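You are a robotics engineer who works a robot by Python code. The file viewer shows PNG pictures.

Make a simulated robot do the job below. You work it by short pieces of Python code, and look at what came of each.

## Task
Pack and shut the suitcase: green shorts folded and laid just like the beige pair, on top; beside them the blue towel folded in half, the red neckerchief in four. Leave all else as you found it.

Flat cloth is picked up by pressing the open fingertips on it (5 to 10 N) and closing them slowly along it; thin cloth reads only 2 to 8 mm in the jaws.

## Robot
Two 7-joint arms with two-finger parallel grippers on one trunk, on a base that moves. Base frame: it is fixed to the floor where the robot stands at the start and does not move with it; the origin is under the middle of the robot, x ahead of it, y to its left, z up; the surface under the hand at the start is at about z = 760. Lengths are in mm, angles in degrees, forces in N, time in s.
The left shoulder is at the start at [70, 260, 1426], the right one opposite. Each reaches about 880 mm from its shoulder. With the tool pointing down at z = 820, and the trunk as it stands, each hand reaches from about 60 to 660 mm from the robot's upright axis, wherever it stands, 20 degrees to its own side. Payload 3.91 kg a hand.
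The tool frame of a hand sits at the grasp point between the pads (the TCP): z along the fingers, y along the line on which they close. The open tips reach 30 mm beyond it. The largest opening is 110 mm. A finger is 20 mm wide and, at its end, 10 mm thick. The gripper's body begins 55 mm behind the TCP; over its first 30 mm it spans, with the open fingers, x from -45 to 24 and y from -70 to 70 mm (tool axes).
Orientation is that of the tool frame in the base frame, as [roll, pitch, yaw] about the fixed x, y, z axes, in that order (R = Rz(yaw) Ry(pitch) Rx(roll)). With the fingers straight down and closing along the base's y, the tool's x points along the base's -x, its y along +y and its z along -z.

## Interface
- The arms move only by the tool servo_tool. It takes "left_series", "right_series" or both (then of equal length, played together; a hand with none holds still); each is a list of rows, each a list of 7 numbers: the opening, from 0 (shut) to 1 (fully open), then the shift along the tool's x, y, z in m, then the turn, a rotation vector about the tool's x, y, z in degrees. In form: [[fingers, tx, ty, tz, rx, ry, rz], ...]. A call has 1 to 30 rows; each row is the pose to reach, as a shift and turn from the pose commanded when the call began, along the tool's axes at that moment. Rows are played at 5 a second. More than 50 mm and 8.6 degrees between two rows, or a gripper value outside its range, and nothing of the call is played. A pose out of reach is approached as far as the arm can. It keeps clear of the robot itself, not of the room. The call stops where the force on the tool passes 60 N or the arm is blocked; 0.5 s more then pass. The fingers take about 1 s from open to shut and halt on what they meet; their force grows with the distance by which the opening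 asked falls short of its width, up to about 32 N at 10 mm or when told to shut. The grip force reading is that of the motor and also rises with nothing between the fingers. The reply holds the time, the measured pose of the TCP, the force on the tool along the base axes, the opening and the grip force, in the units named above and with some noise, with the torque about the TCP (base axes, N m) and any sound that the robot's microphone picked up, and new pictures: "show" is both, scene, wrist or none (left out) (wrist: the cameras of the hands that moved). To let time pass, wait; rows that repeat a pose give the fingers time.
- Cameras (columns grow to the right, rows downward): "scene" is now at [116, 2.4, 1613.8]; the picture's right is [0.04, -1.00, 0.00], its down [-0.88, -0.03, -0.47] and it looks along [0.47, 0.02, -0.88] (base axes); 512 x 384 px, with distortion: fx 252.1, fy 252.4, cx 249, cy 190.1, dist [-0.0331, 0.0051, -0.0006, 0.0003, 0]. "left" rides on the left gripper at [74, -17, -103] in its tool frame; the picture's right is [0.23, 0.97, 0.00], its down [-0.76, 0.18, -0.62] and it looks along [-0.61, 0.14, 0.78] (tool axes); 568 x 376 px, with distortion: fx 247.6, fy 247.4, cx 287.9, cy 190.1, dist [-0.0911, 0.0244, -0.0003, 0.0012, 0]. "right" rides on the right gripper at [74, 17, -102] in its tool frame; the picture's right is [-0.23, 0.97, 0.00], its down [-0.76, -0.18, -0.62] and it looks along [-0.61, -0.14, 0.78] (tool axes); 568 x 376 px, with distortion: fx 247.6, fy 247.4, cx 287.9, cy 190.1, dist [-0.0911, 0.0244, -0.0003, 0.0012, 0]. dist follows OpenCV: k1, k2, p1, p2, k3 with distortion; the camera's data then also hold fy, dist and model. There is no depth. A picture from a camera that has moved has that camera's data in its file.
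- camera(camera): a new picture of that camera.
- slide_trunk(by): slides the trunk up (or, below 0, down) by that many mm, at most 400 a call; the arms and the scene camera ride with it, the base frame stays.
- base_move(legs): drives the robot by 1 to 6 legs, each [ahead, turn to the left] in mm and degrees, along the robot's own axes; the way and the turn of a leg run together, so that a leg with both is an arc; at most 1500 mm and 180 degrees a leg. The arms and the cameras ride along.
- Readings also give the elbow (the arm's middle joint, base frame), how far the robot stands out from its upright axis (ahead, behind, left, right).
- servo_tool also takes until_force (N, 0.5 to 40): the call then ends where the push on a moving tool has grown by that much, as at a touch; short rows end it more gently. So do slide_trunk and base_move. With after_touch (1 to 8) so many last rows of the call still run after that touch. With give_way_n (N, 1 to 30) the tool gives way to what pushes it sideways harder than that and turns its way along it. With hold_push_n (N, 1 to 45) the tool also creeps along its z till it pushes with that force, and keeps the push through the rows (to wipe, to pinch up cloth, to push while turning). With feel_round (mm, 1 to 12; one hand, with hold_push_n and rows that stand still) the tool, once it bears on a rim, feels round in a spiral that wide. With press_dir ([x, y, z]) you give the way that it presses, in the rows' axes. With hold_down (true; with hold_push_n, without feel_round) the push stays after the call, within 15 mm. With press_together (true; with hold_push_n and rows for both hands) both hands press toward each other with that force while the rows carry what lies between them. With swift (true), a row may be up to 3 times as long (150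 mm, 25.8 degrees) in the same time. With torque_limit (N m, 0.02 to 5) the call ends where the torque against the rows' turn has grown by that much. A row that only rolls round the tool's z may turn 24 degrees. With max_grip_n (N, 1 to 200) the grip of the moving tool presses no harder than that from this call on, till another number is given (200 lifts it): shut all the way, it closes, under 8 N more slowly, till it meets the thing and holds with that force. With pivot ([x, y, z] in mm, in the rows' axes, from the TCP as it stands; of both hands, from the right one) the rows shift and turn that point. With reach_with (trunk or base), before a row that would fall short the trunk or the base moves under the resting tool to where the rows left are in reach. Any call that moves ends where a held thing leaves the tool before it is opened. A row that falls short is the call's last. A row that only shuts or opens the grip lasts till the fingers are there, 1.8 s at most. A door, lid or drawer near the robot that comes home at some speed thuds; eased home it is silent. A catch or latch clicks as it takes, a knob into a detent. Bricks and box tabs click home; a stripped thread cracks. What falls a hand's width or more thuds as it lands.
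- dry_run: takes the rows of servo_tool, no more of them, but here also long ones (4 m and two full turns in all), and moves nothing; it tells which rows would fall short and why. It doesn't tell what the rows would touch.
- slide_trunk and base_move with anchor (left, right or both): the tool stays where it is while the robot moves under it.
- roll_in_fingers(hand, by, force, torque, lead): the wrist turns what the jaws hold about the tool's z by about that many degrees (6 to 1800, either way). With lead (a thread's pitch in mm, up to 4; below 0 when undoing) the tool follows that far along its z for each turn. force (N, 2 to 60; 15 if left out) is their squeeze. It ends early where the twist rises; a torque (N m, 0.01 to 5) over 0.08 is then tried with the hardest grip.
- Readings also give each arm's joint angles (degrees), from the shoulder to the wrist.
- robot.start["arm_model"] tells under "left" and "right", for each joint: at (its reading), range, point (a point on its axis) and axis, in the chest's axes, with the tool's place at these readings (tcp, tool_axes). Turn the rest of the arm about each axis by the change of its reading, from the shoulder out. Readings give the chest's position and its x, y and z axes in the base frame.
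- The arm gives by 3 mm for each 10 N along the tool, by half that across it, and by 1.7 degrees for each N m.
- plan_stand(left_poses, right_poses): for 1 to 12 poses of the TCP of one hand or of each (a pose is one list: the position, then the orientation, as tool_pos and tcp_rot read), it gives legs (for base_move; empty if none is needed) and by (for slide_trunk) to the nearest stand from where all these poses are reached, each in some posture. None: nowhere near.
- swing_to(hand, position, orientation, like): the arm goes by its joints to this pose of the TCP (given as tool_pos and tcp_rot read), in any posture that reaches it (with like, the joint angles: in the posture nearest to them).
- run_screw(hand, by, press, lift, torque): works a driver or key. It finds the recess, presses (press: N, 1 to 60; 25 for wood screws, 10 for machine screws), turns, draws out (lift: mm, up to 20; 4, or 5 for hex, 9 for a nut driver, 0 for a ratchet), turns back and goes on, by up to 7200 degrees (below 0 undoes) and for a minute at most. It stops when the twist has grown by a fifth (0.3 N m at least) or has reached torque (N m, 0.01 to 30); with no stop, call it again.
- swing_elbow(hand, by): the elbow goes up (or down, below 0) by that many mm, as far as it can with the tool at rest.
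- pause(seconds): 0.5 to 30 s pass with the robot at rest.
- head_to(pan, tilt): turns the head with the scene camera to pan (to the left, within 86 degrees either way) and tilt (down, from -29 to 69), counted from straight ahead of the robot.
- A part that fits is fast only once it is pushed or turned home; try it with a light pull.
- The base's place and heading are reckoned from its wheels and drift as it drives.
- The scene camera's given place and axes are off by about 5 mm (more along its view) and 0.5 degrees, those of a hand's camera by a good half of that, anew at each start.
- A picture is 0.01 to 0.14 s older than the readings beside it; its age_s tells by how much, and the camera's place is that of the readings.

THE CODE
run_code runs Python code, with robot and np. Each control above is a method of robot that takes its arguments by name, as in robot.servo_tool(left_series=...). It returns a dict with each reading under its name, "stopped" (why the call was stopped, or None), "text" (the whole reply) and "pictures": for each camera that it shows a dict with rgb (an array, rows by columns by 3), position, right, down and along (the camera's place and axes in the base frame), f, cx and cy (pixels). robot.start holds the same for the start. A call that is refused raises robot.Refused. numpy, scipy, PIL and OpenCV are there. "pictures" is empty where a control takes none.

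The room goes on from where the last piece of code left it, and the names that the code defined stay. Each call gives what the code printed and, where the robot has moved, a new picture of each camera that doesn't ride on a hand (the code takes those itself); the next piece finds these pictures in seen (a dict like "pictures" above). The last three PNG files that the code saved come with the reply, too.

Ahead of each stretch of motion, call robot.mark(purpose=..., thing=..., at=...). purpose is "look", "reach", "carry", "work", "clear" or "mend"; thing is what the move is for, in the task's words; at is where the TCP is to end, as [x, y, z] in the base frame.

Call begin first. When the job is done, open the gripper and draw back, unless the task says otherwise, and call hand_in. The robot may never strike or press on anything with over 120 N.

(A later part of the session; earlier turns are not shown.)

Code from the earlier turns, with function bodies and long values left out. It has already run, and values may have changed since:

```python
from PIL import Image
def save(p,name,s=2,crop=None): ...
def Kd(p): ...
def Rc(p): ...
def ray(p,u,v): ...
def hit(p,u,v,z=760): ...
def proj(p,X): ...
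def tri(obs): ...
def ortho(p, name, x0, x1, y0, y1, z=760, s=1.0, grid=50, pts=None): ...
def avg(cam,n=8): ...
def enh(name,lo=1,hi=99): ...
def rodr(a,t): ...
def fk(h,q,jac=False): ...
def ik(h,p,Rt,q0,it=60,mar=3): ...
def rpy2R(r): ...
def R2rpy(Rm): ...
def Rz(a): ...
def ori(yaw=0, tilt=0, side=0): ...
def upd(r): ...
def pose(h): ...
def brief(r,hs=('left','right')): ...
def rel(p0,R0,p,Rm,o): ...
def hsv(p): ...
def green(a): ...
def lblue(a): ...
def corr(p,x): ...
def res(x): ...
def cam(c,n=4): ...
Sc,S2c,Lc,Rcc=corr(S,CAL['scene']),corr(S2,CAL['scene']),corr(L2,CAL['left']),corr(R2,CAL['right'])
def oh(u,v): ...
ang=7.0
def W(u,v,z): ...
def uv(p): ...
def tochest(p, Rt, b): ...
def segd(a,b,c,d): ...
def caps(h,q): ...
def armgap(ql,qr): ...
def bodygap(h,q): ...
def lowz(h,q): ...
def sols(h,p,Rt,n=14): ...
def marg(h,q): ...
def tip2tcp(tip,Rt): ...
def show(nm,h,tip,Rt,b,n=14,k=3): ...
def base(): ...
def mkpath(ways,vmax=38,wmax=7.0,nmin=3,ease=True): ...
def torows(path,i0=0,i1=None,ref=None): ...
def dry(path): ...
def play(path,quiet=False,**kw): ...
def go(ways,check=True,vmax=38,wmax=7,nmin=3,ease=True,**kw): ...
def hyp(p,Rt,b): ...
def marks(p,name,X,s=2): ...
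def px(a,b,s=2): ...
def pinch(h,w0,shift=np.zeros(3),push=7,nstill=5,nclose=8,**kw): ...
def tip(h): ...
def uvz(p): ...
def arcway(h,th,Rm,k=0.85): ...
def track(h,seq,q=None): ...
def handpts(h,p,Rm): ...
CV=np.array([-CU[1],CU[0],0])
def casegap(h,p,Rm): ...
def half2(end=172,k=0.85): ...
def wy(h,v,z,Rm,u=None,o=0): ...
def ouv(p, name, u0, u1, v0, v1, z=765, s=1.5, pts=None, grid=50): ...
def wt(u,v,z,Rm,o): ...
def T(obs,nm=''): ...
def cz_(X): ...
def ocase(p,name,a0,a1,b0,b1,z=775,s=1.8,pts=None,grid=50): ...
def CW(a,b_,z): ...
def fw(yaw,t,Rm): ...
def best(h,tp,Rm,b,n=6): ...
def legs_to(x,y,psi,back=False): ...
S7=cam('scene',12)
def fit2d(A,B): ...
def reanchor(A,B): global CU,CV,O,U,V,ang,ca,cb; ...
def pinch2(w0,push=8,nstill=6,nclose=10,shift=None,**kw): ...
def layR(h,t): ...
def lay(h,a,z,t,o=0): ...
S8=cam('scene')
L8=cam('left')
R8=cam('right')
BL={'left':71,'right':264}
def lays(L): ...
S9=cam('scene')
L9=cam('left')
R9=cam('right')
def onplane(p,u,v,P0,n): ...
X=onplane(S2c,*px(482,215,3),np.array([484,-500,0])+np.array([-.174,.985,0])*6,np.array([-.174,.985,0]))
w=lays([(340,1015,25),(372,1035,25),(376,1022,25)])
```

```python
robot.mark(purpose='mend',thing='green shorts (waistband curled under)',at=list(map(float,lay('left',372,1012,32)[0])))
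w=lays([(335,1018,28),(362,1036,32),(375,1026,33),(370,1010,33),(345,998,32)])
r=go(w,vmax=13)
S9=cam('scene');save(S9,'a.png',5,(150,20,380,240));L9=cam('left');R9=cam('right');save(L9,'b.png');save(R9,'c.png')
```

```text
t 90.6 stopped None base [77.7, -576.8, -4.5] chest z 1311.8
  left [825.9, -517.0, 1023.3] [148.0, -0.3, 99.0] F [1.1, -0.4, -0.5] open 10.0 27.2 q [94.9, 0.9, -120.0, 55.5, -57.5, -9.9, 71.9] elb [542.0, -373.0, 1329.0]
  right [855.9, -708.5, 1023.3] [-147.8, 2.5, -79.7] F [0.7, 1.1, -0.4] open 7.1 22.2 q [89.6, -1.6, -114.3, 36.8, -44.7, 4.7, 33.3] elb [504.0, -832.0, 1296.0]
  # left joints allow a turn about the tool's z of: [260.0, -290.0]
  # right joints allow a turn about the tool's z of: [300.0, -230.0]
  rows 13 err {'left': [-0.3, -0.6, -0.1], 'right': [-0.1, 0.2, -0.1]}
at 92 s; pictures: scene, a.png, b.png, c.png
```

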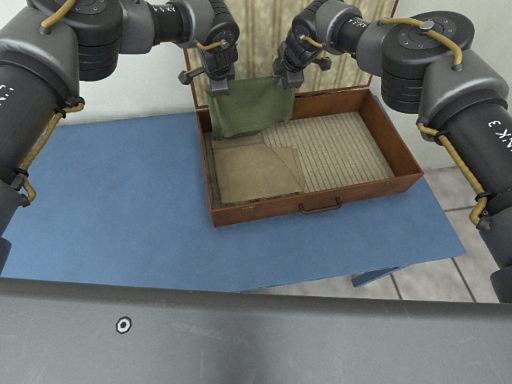

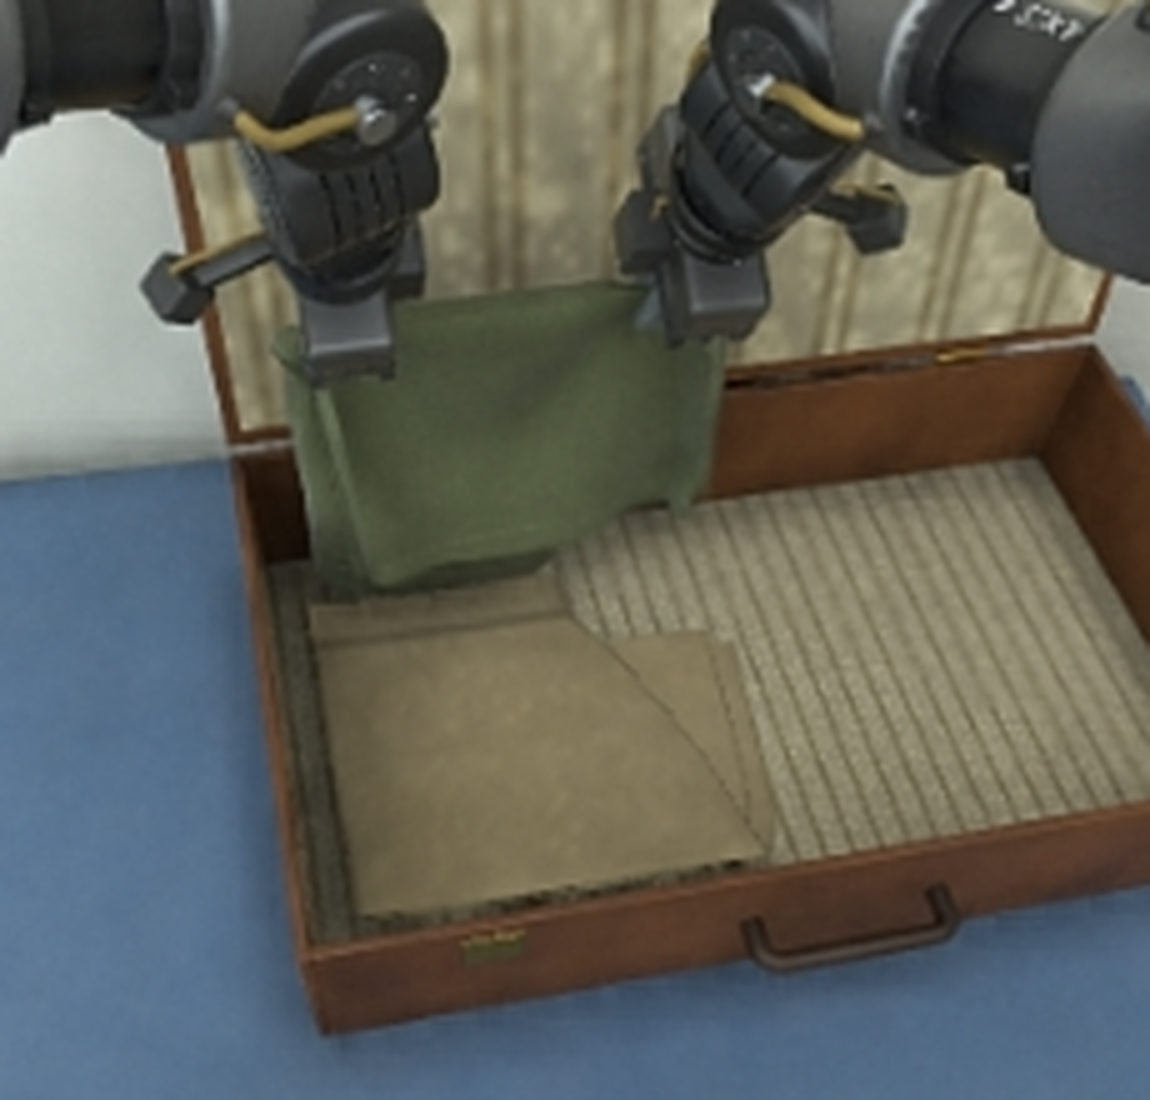

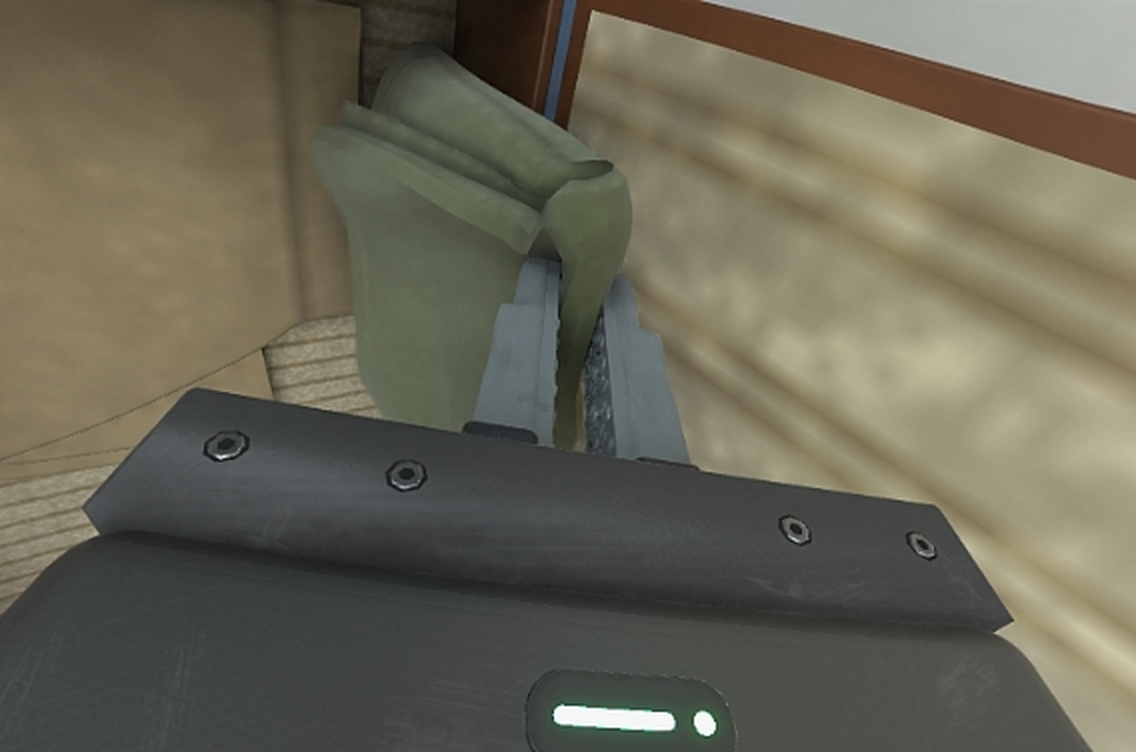

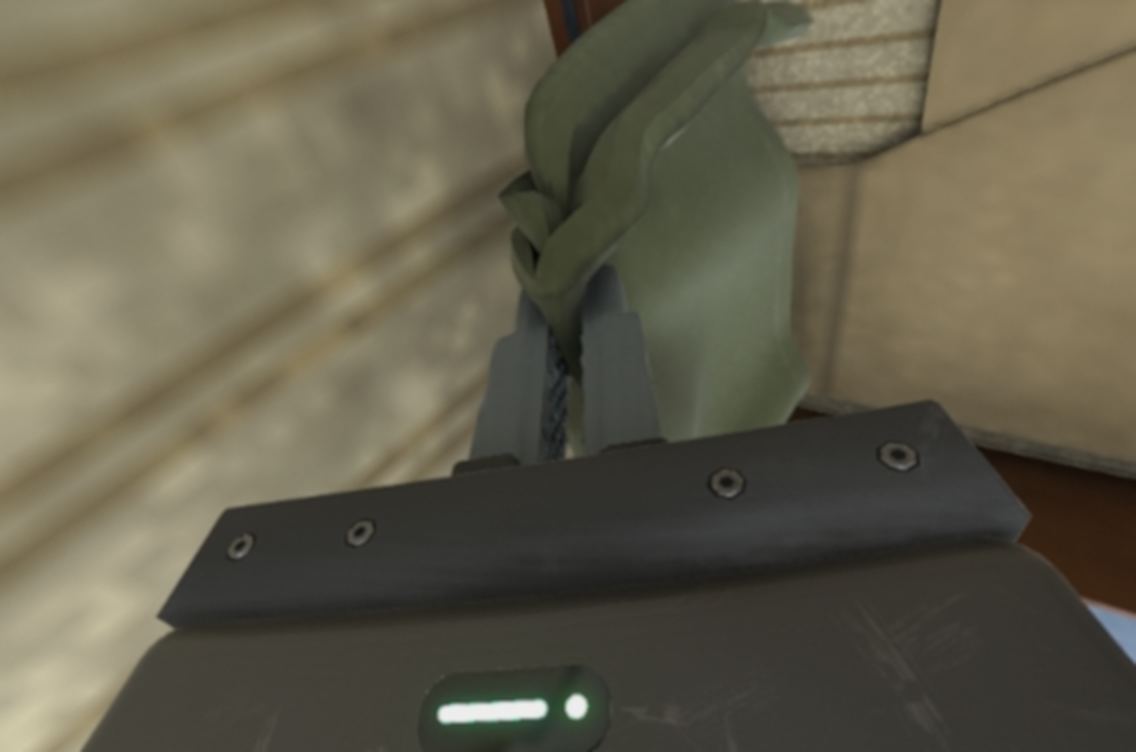

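```python
S9=cam('scene',16);L9=cam('left',10)
def gam(name,g=0.6):
    a=np.array(Image.open(name)).astype(float)/255;a=a**g;l,h=np.percentile(a,.5),np.percentile(a,99.5);Image.fromarray(np.clip((a-l)/(h-l)*255,0,255).astype(np.uint8)).save(name)
save(S9,'a.png',12,(195,75,305,155));gam('a.png');save(L9,'b.png',7,(140,0,330,140));gam('b.png')
save(S8,'c.png',12,(195,75,305,155));gam('c.png')
for q in((430,45),(400,58),(375,100)):print([cz_(hit(L9,*px(*q),z)) for z in(770,790,820)])
for q in((315,575),(330,600),(450,585),(553,562)):print([cz_(hit(S9,150+q[0]/5-.4,20+q[1]/5-.4,z)) for z in(770,790,820)])
```

```text
[array([375. ,  35.6, 770. ]), array([368.1,  33.4, 790. ]), array([357.8,  30.1, 820. ])]
[array([357.7,  44.7, 770. ]), array([351.8,  42. , 790. ]), array([343.1,  37.9, 820. ])]
[array([343.6,  68.9, 770. ]), array([338.6,  64.7, 790. ]), array([331.1,  58.4, 820. ])]
[array([370.1,  34.2, 770. ]), array([351.6,  34.4, 790. ]), array([323.9,  34.7, 820. ])]
[array([343.3,  42.5, 770. ]), array([325.5,  42.5, 790. ]), array([298.9,  42.4, 820. ])]
[array([341.8, 133.9, 770. ]), array([324.1, 131.4, 790. ]), array([297.5, 127.6, 820. ])]
[array([350.6, 215.8, 770. ]), array([332.7, 211. , 790. ]), array([305.8, 203.9, 820. ])]
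at 98 s; pictures: a.png, b.png, c.png
```

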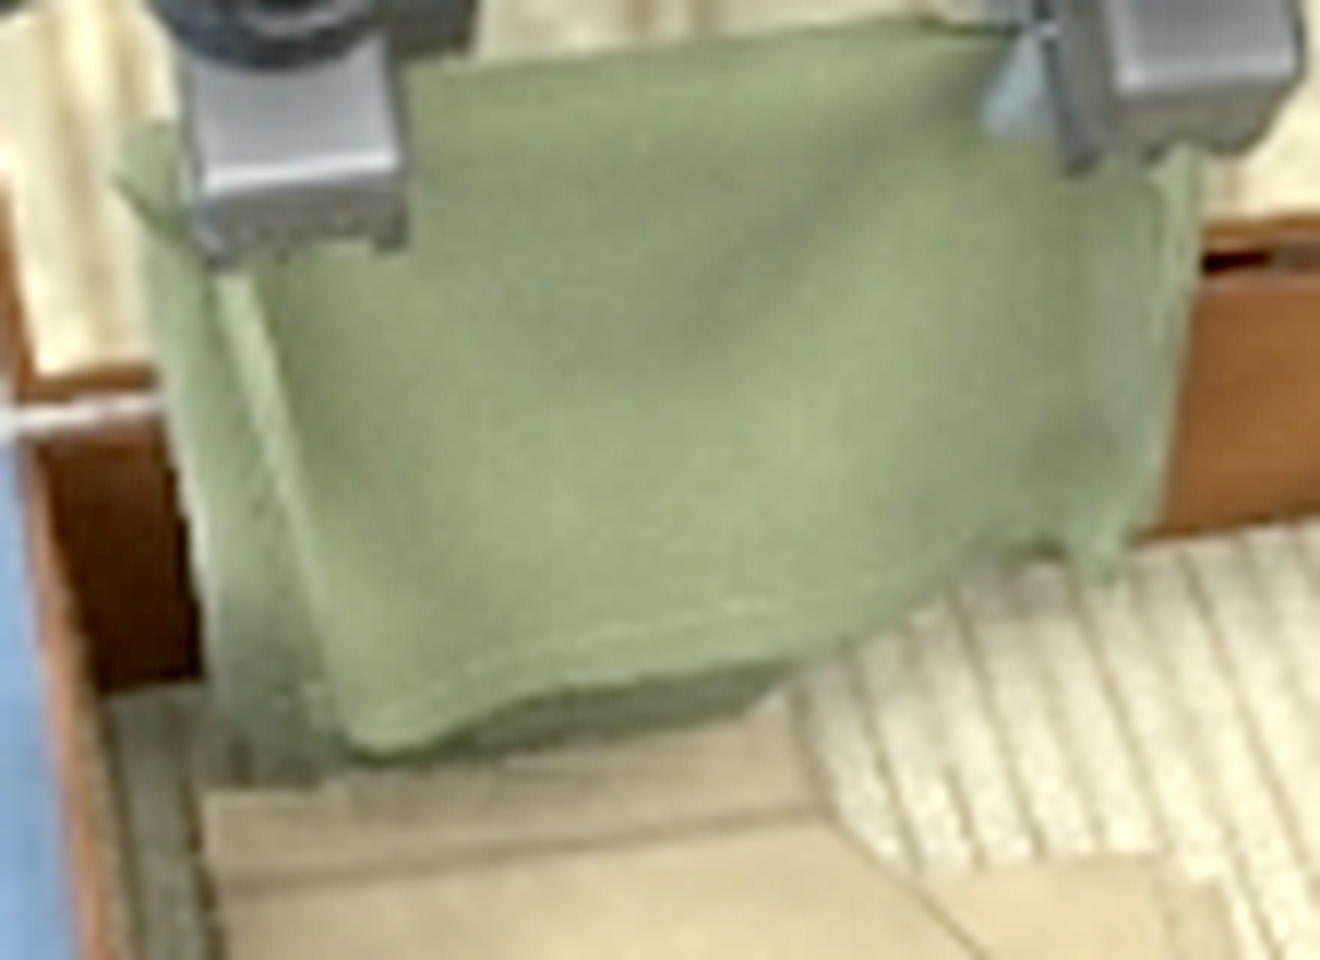

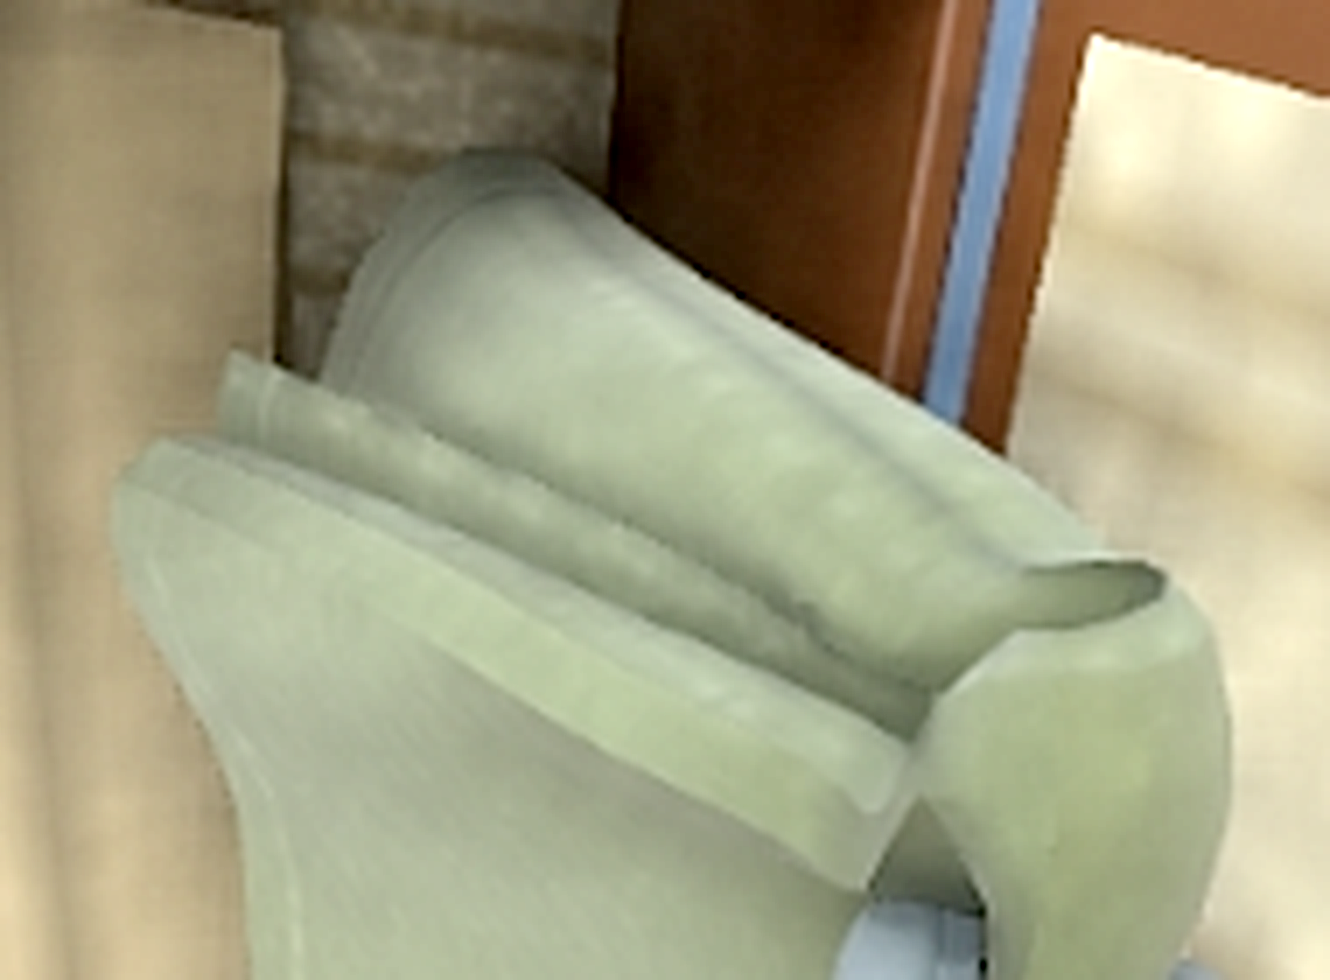

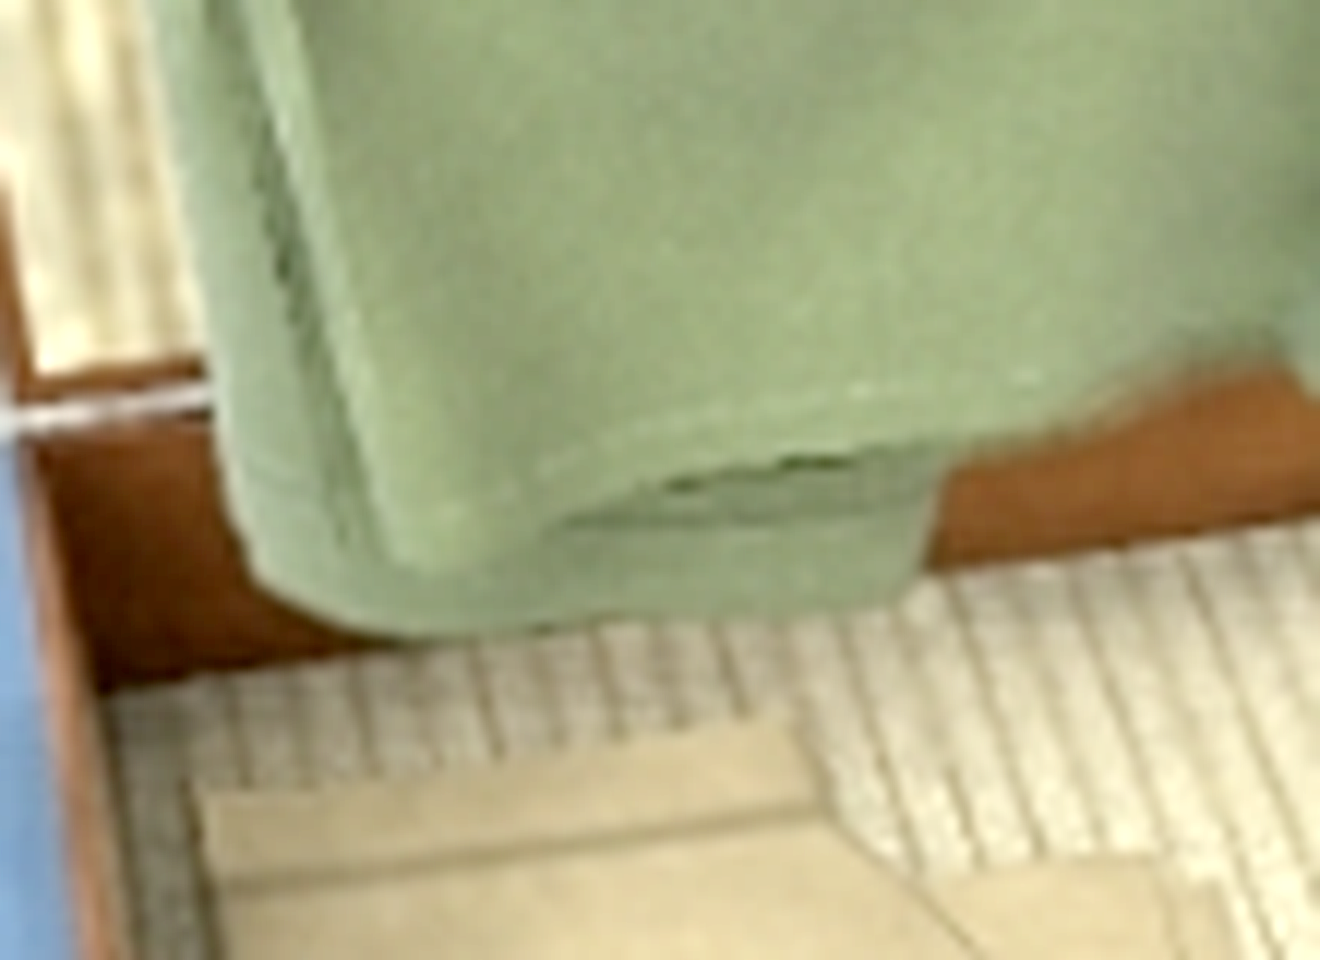

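```python
robot.mark(purpose='carry',thing='green shorts',at=list(map(float,lay('left',105,815,20)[0])))
w=lays([(308,994,26),(282,980,23),(268,961,22),(222,952,22),(180,930,22)])
r=go(w,vmax=16)
S9=cam('scene');save(S9,'a.png',5,(150,20,380,240));L9=cam('left');R9=cam('right');save(L9,'b.png');save(R9,'c.png')
```

```text
t 101.1 stopped None base [77.7, -576.8, -4.5] chest z 1312.4
  left [667.6, -540.1, 957.6] [157.8, 0.0, 98.8] F [0.5, -0.6, -0.5] open 10.0 27.3 q [91.2, 5.3, -115.0, 86.9, -67.3, -19.6, 95.7] elb [545.0, -346.0, 1307.0]
  right [697.0, -733.8, 958.7] [-158.1, 2.9, -79.9] F [0.4, 1.7, -0.4] open 7.1 21.6 q [88.0, 16.7, -109.6, 82.9, -53.7, -14.8, 50.4] elb [487.0, -951.0, 1289.0]
  # left joints allow a turn about the tool's z of: [280.0, -80.0]
  # right joints allow a turn about the tool's z of: [140.0, -240.0]
  rows 14 err {'left': [-0.2, 0.8, -0.2], 'right': [-0.5, -0.6, 0.9]}
at 102 s; pictures: scene, a.png, b.png, c.png
```

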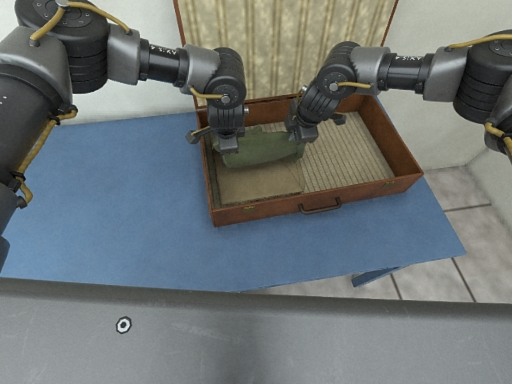

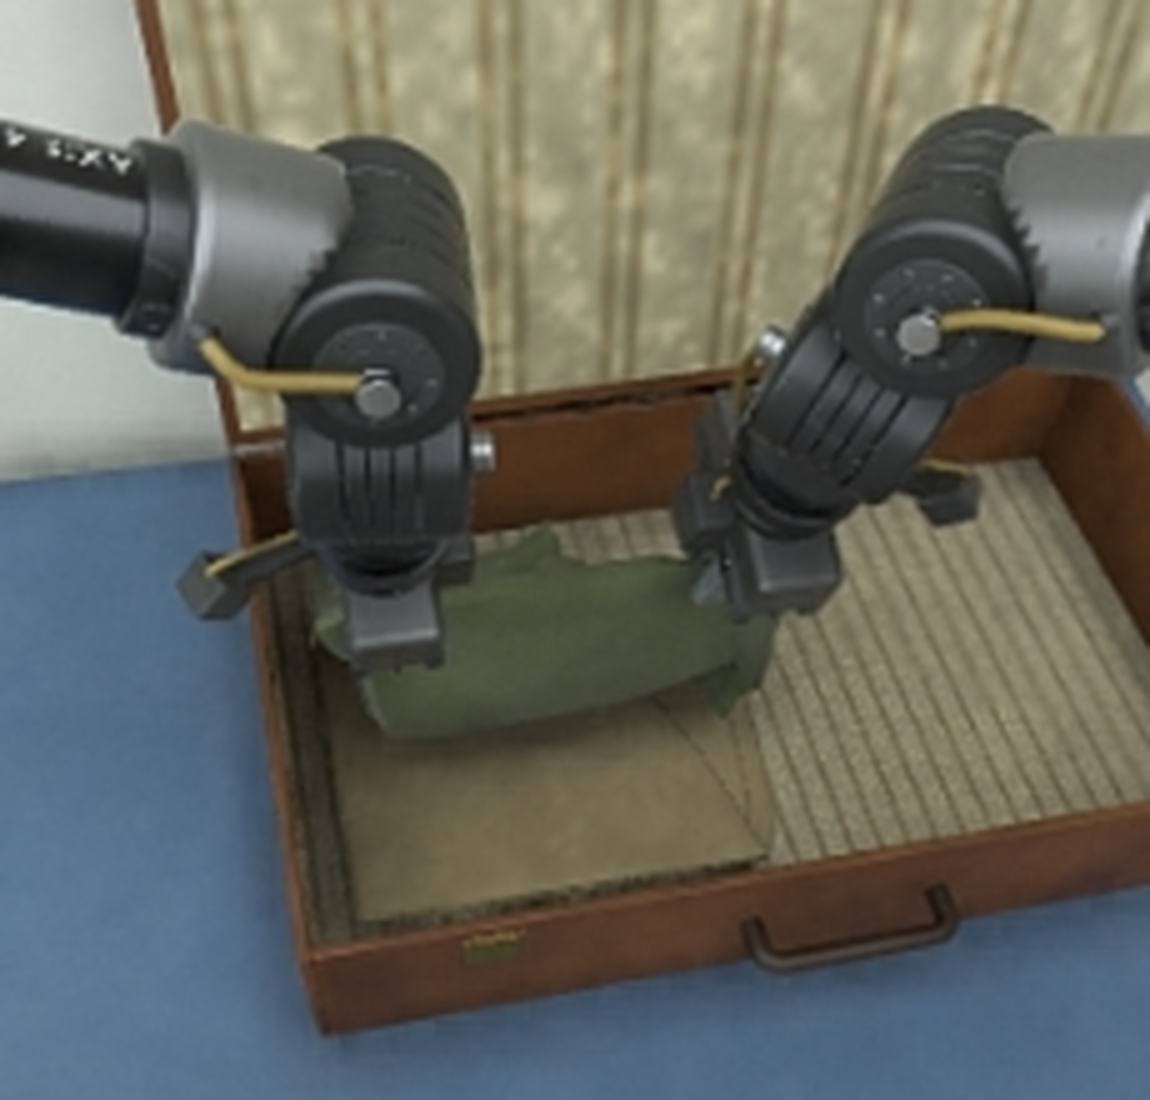

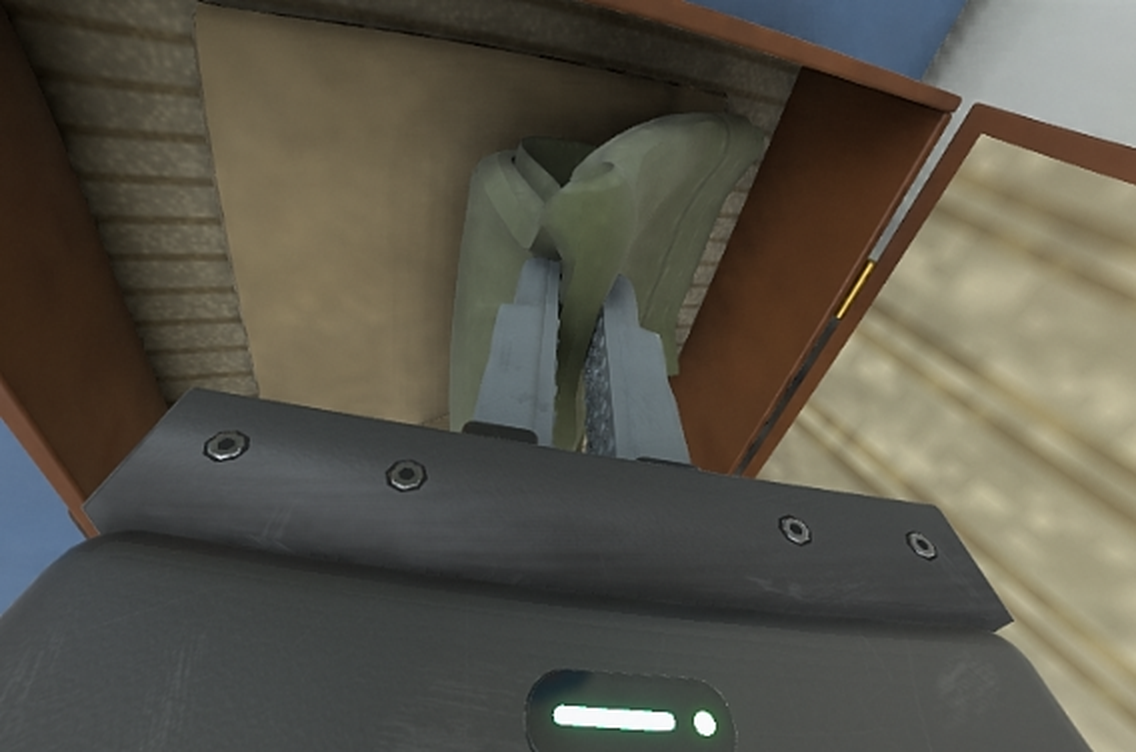

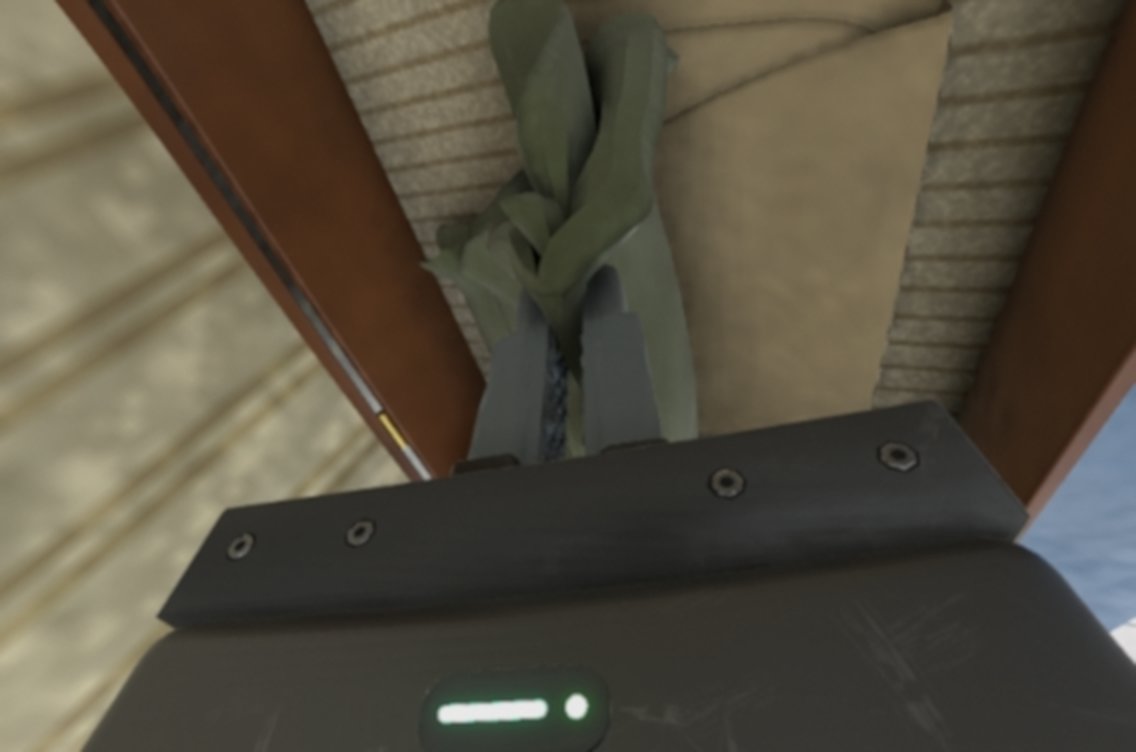

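```python
w=lays([(142,885,20),(115,845,17),(102,822,15)])
for h in w:
    X=handpts(h,*w[h][-1][:2]);c=np.array([cz_(x) for x in X]);print(h,c[(c[:,0]<25)|(c[:,1]<20)][:,2].min())
r=go(w,vmax=16)
S9=cam('scene');save(S9,'a.png',5,(150,20,380,240));L9=cam('left');R9=cam('right');save(L9,'b.png');save(R9,'c.png')
```

```text
left 886.0
right 884.7
t 103.9 stopped None base [77.7, -576.8, -4.5] chest z 1312.0
  left [594.3, -552.7, 851.8] [165.2, 0.0, 98.7] F [1.0, -0.2, 0.0] open 10.0 27.5 q [79.6, 2.9, -118.0, 85.6, -62.5, -23.0, 96.9] elb [535.0, -360.0, 1229.0]
  right [624.3, -744.1, 851.2] [-165.0, 2.6, -80.5] F [0.0, 0.6, 0.3] open 7.1 21.8 q [77.9, 17.5, -113.6, 84.8, -50.3, -19.4, 50.9] elb [475.0, -956.0, 1223.0]
  # left joints allow a turn about the tool's z of: [280.0, -90.0]
  # right joints allow a turn about the tool's z of: [140.0, -240.0]
  rows 10 err {'left': [0.2, -0.4, 0.8], 'right': [0.5, 0.5, 0.3]}
at 104 s; pictures: scene, a.png, b.png, c.png
```

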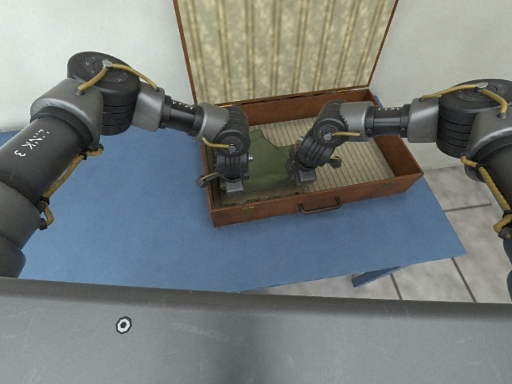

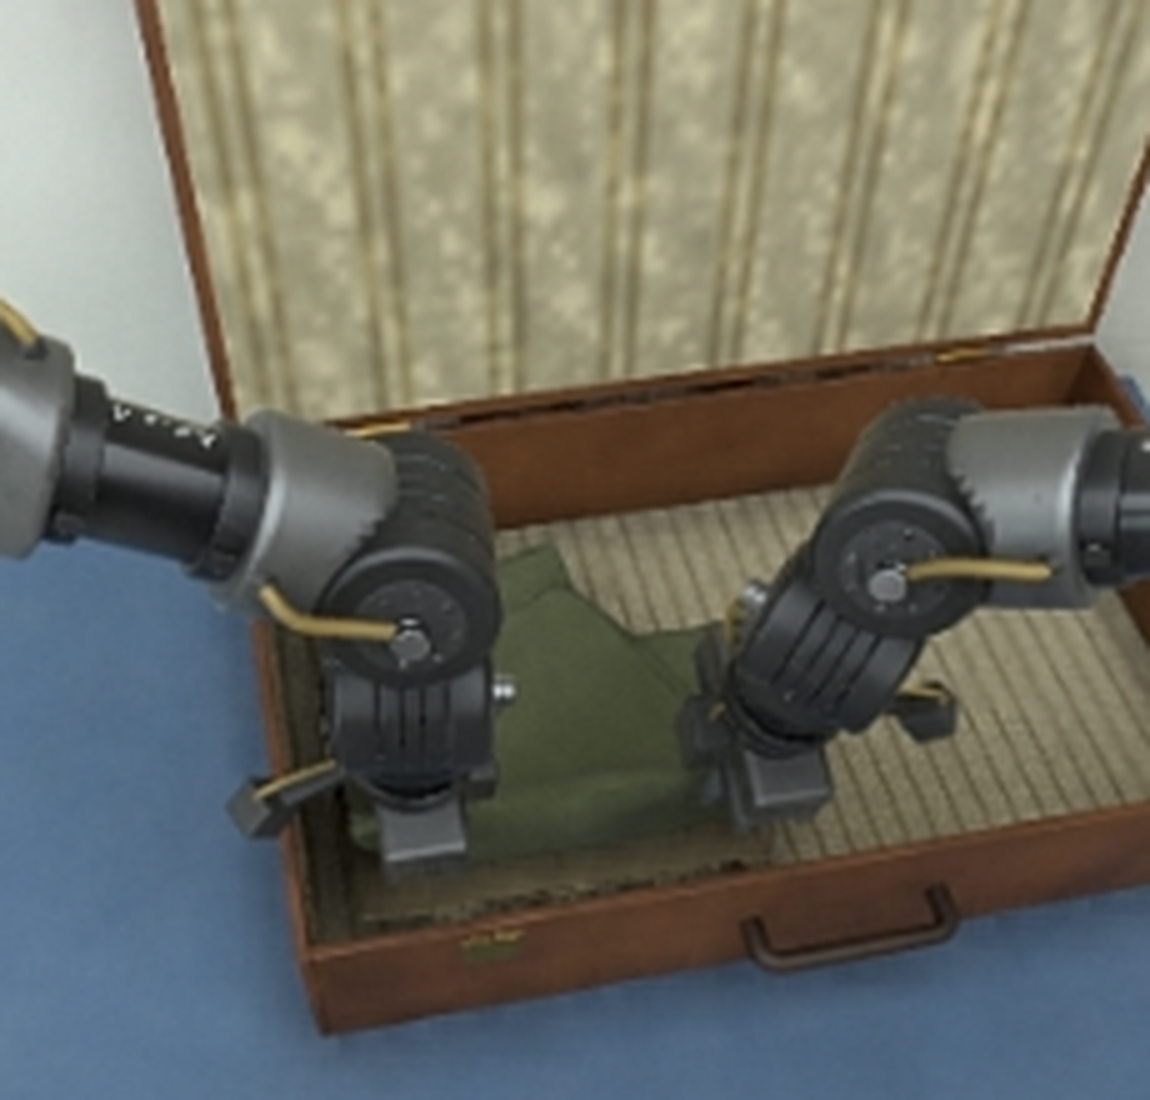

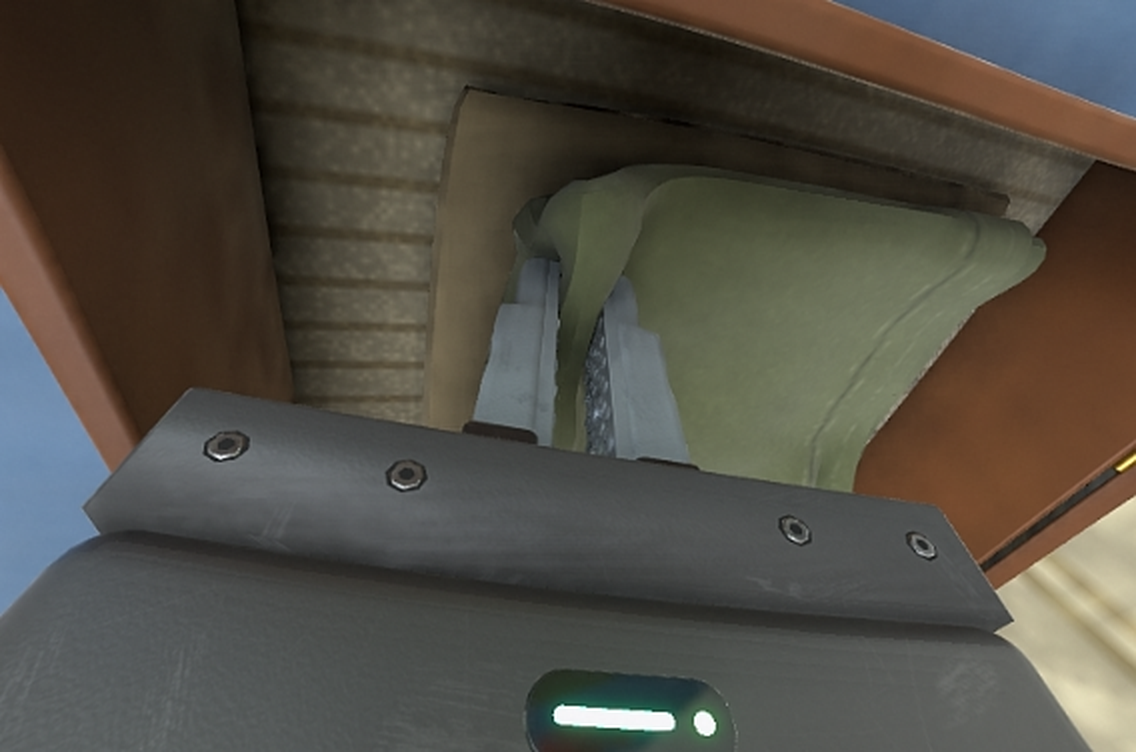

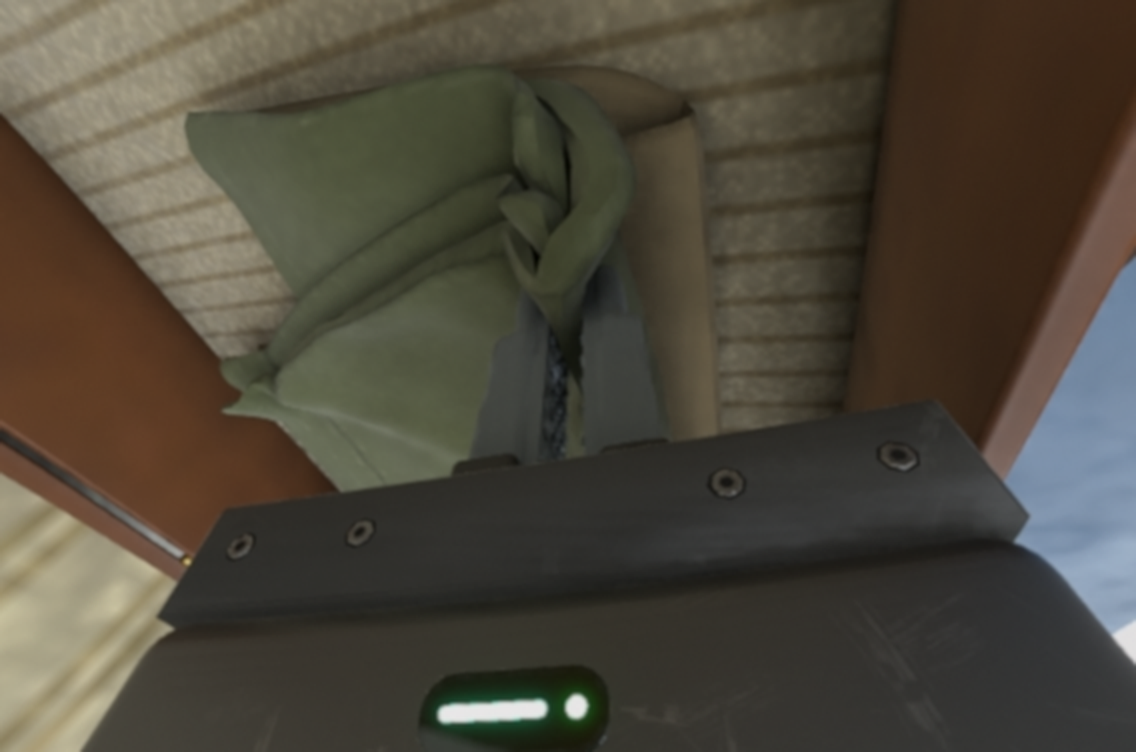

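```python
BL={'left':65,'right':258}
L=[(98,822,15,0),(93,821,15,0),(92,821,15,0),(90,821,15,20),(88,821,15,42),(88,822,15,50),(86,832,15,50),(84,855,15,50),(84,890,14,50),(86,925,13,50),(88,945,12,50)]
path=lays(L);print(dry(path))
robot.mark(purpose='clear',thing='green shorts',at=list(map(float,path['left'][-1][0])))
r=play(path)
S9=cam('scene');save(S9,'a.png',5,(150,20,380,240));L9=cam('left');R9=cam('right');save(L9,'b.png');save(R9,'c.png')
```

```text
every row is in reach
t 106.6 stopped None base [77.7, -576.8, -4.5] chest z 1311.6
  left [580.0, -547.2, 974.7] [168.0, 0.1, 98.7] F [0.3, 0.1, 0.6] open 49.8 0.1 q [95.0, 5.7, -114.0, 101.8, -69.7, -11.2, 108.8] elb [545.0, -343.0, 1332.0]
  right [610.0, -741.7, 974.6] [-168.1, 3.0, -80.6] F [0.6, 0.5, 0.7] open 50.2 0.0 q [91.4, 19.9, -108.8, 98.5, -63.8, -10.7, 63.7] elb [481.0, -971.0, 1311.0]
  # left joints allow a turn about the tool's z of: [290.0, -60.0]
  # right joints allow a turn about the tool's z of: [110.0, -250.0]
  rows 11 err {'left': [-0.9, 1.1, 0.4], 'right': [-0.6, -1.1, 0.3]}
at 107 s; pictures: scene, a.png, b.png, c.png
```

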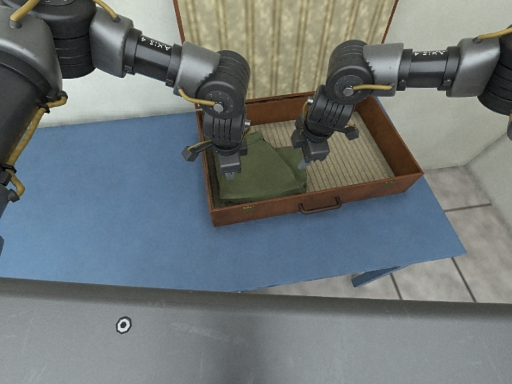

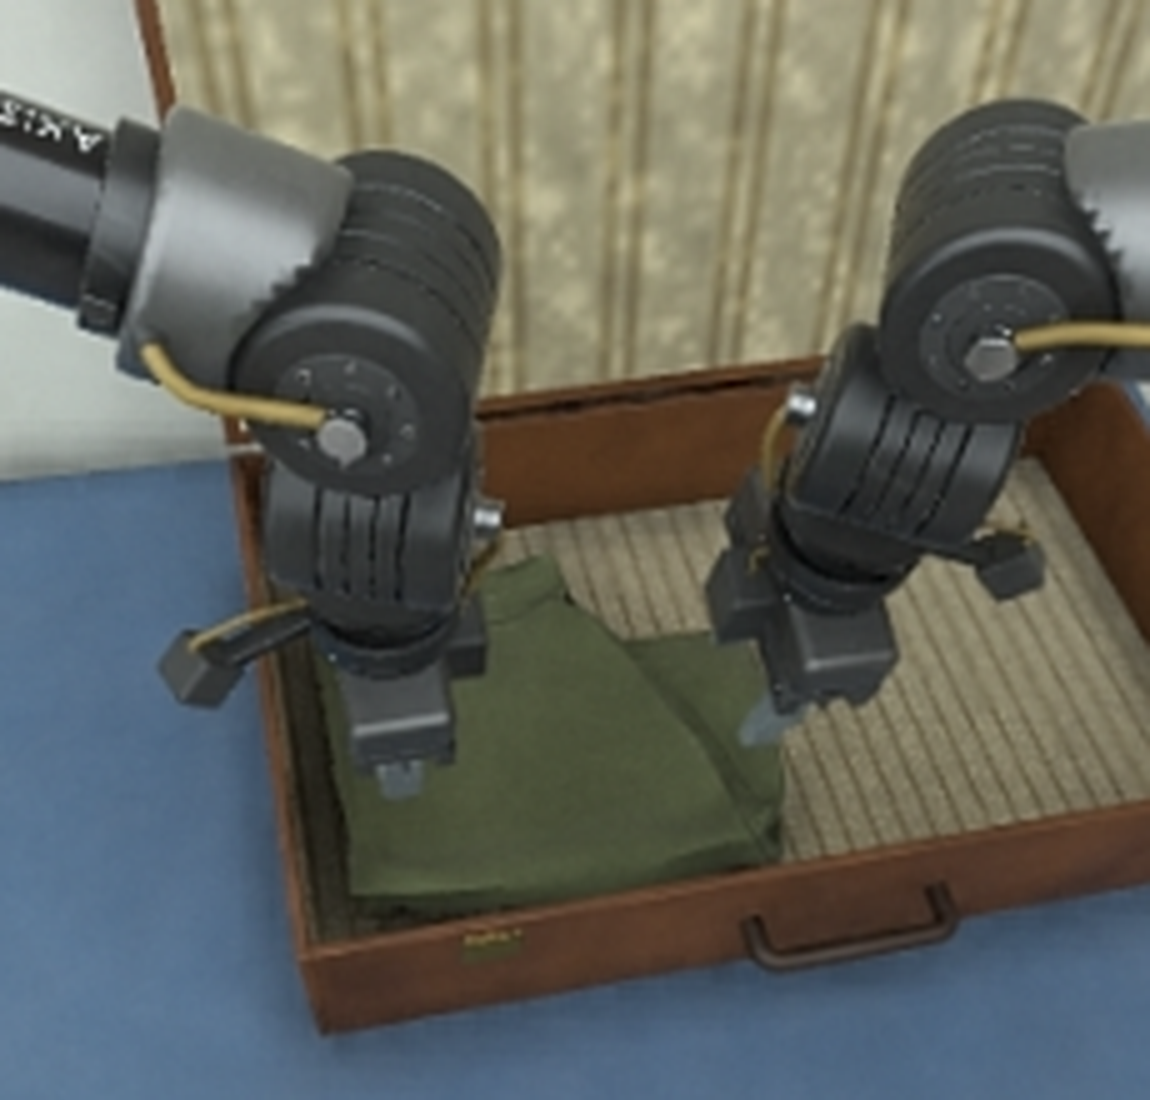

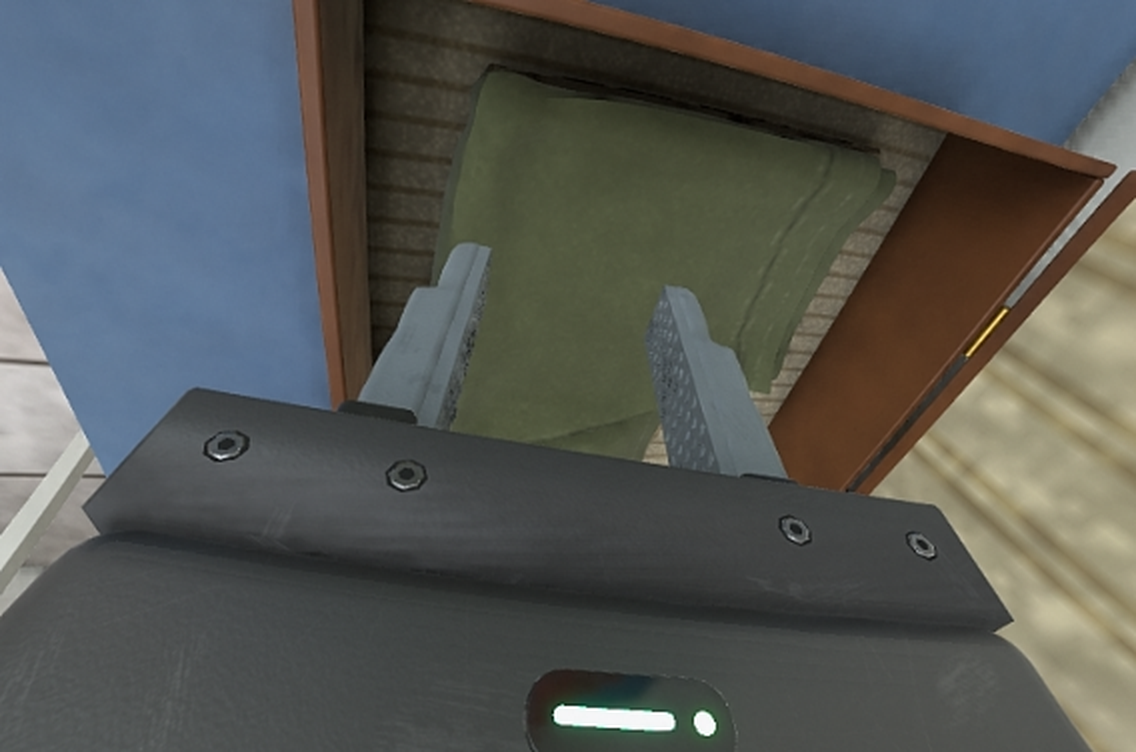

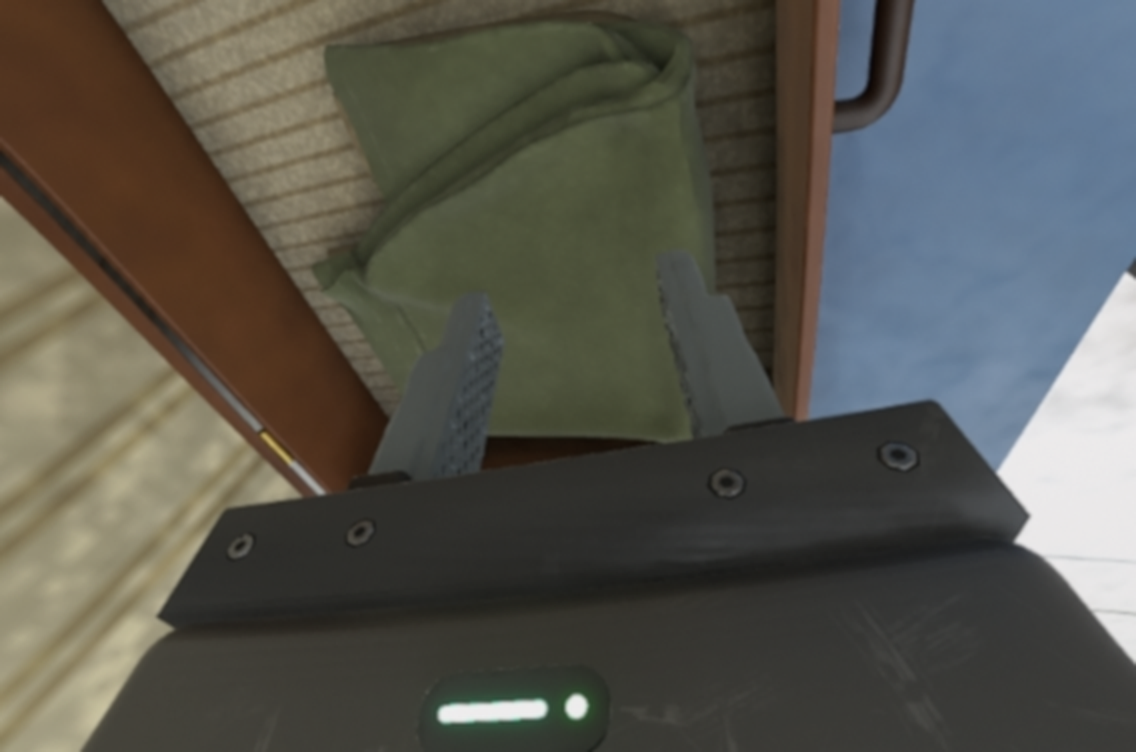

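```python
ocase(R9,'c.png',-30,450,-30,500,z=790)
print('leg',uv(hit(S7,*px(165,595,2.5),0)))
x=W(-550,475,0);B4=(x[0],x[1],ang+12)
lg=legs_to(*B4);print(B4,lg)
robot.mark(purpose='reach',thing='blue towel',at=list(map(float,W(-92,708,795))))
r=upd(robot.base_move(legs=lg));brief(r)
S10=cam('scene',8);save(S10,'a.png',2.5);ouv(S10,'b.png',-300,480,100,900,z=763,s=1.4)
```

```text
leg [-243.93325481  740.94298265]
(np.float64(-60.83633168461997), np.float64(299.8090186625887), np.float64(17.748775881127578)) [[0, 103.48055834657868], [887.4884150214118, 0], [0, -81.23178246545109]]
t 119.6 stopped None base [-57.9, 303.6, 18.8] chest z 1311.5
  left [398.2, 524.5, 973.9] [168.1, 0.1, 121.7] F [0.2, 0.3, 0.4] open 49.8 0.0 q [94.9, 5.6, -113.9, 101.6, -69.8, -11.2, 108.7] elb [286.0, 698.0, 1331.0]
  right [501.5, 358.4, 974.4] [-168.2, 2.9, -57.6] F [-0.1, 0.2, 0.5] open 50.2 0.0 q [91.3, 19.8, -108.7, 98.4, -64.0, -10.7, 63.7] elb [473.0, 97.0, 1310.0]
at 120 s; pictures: scene, c.png, a.png, b.png
```

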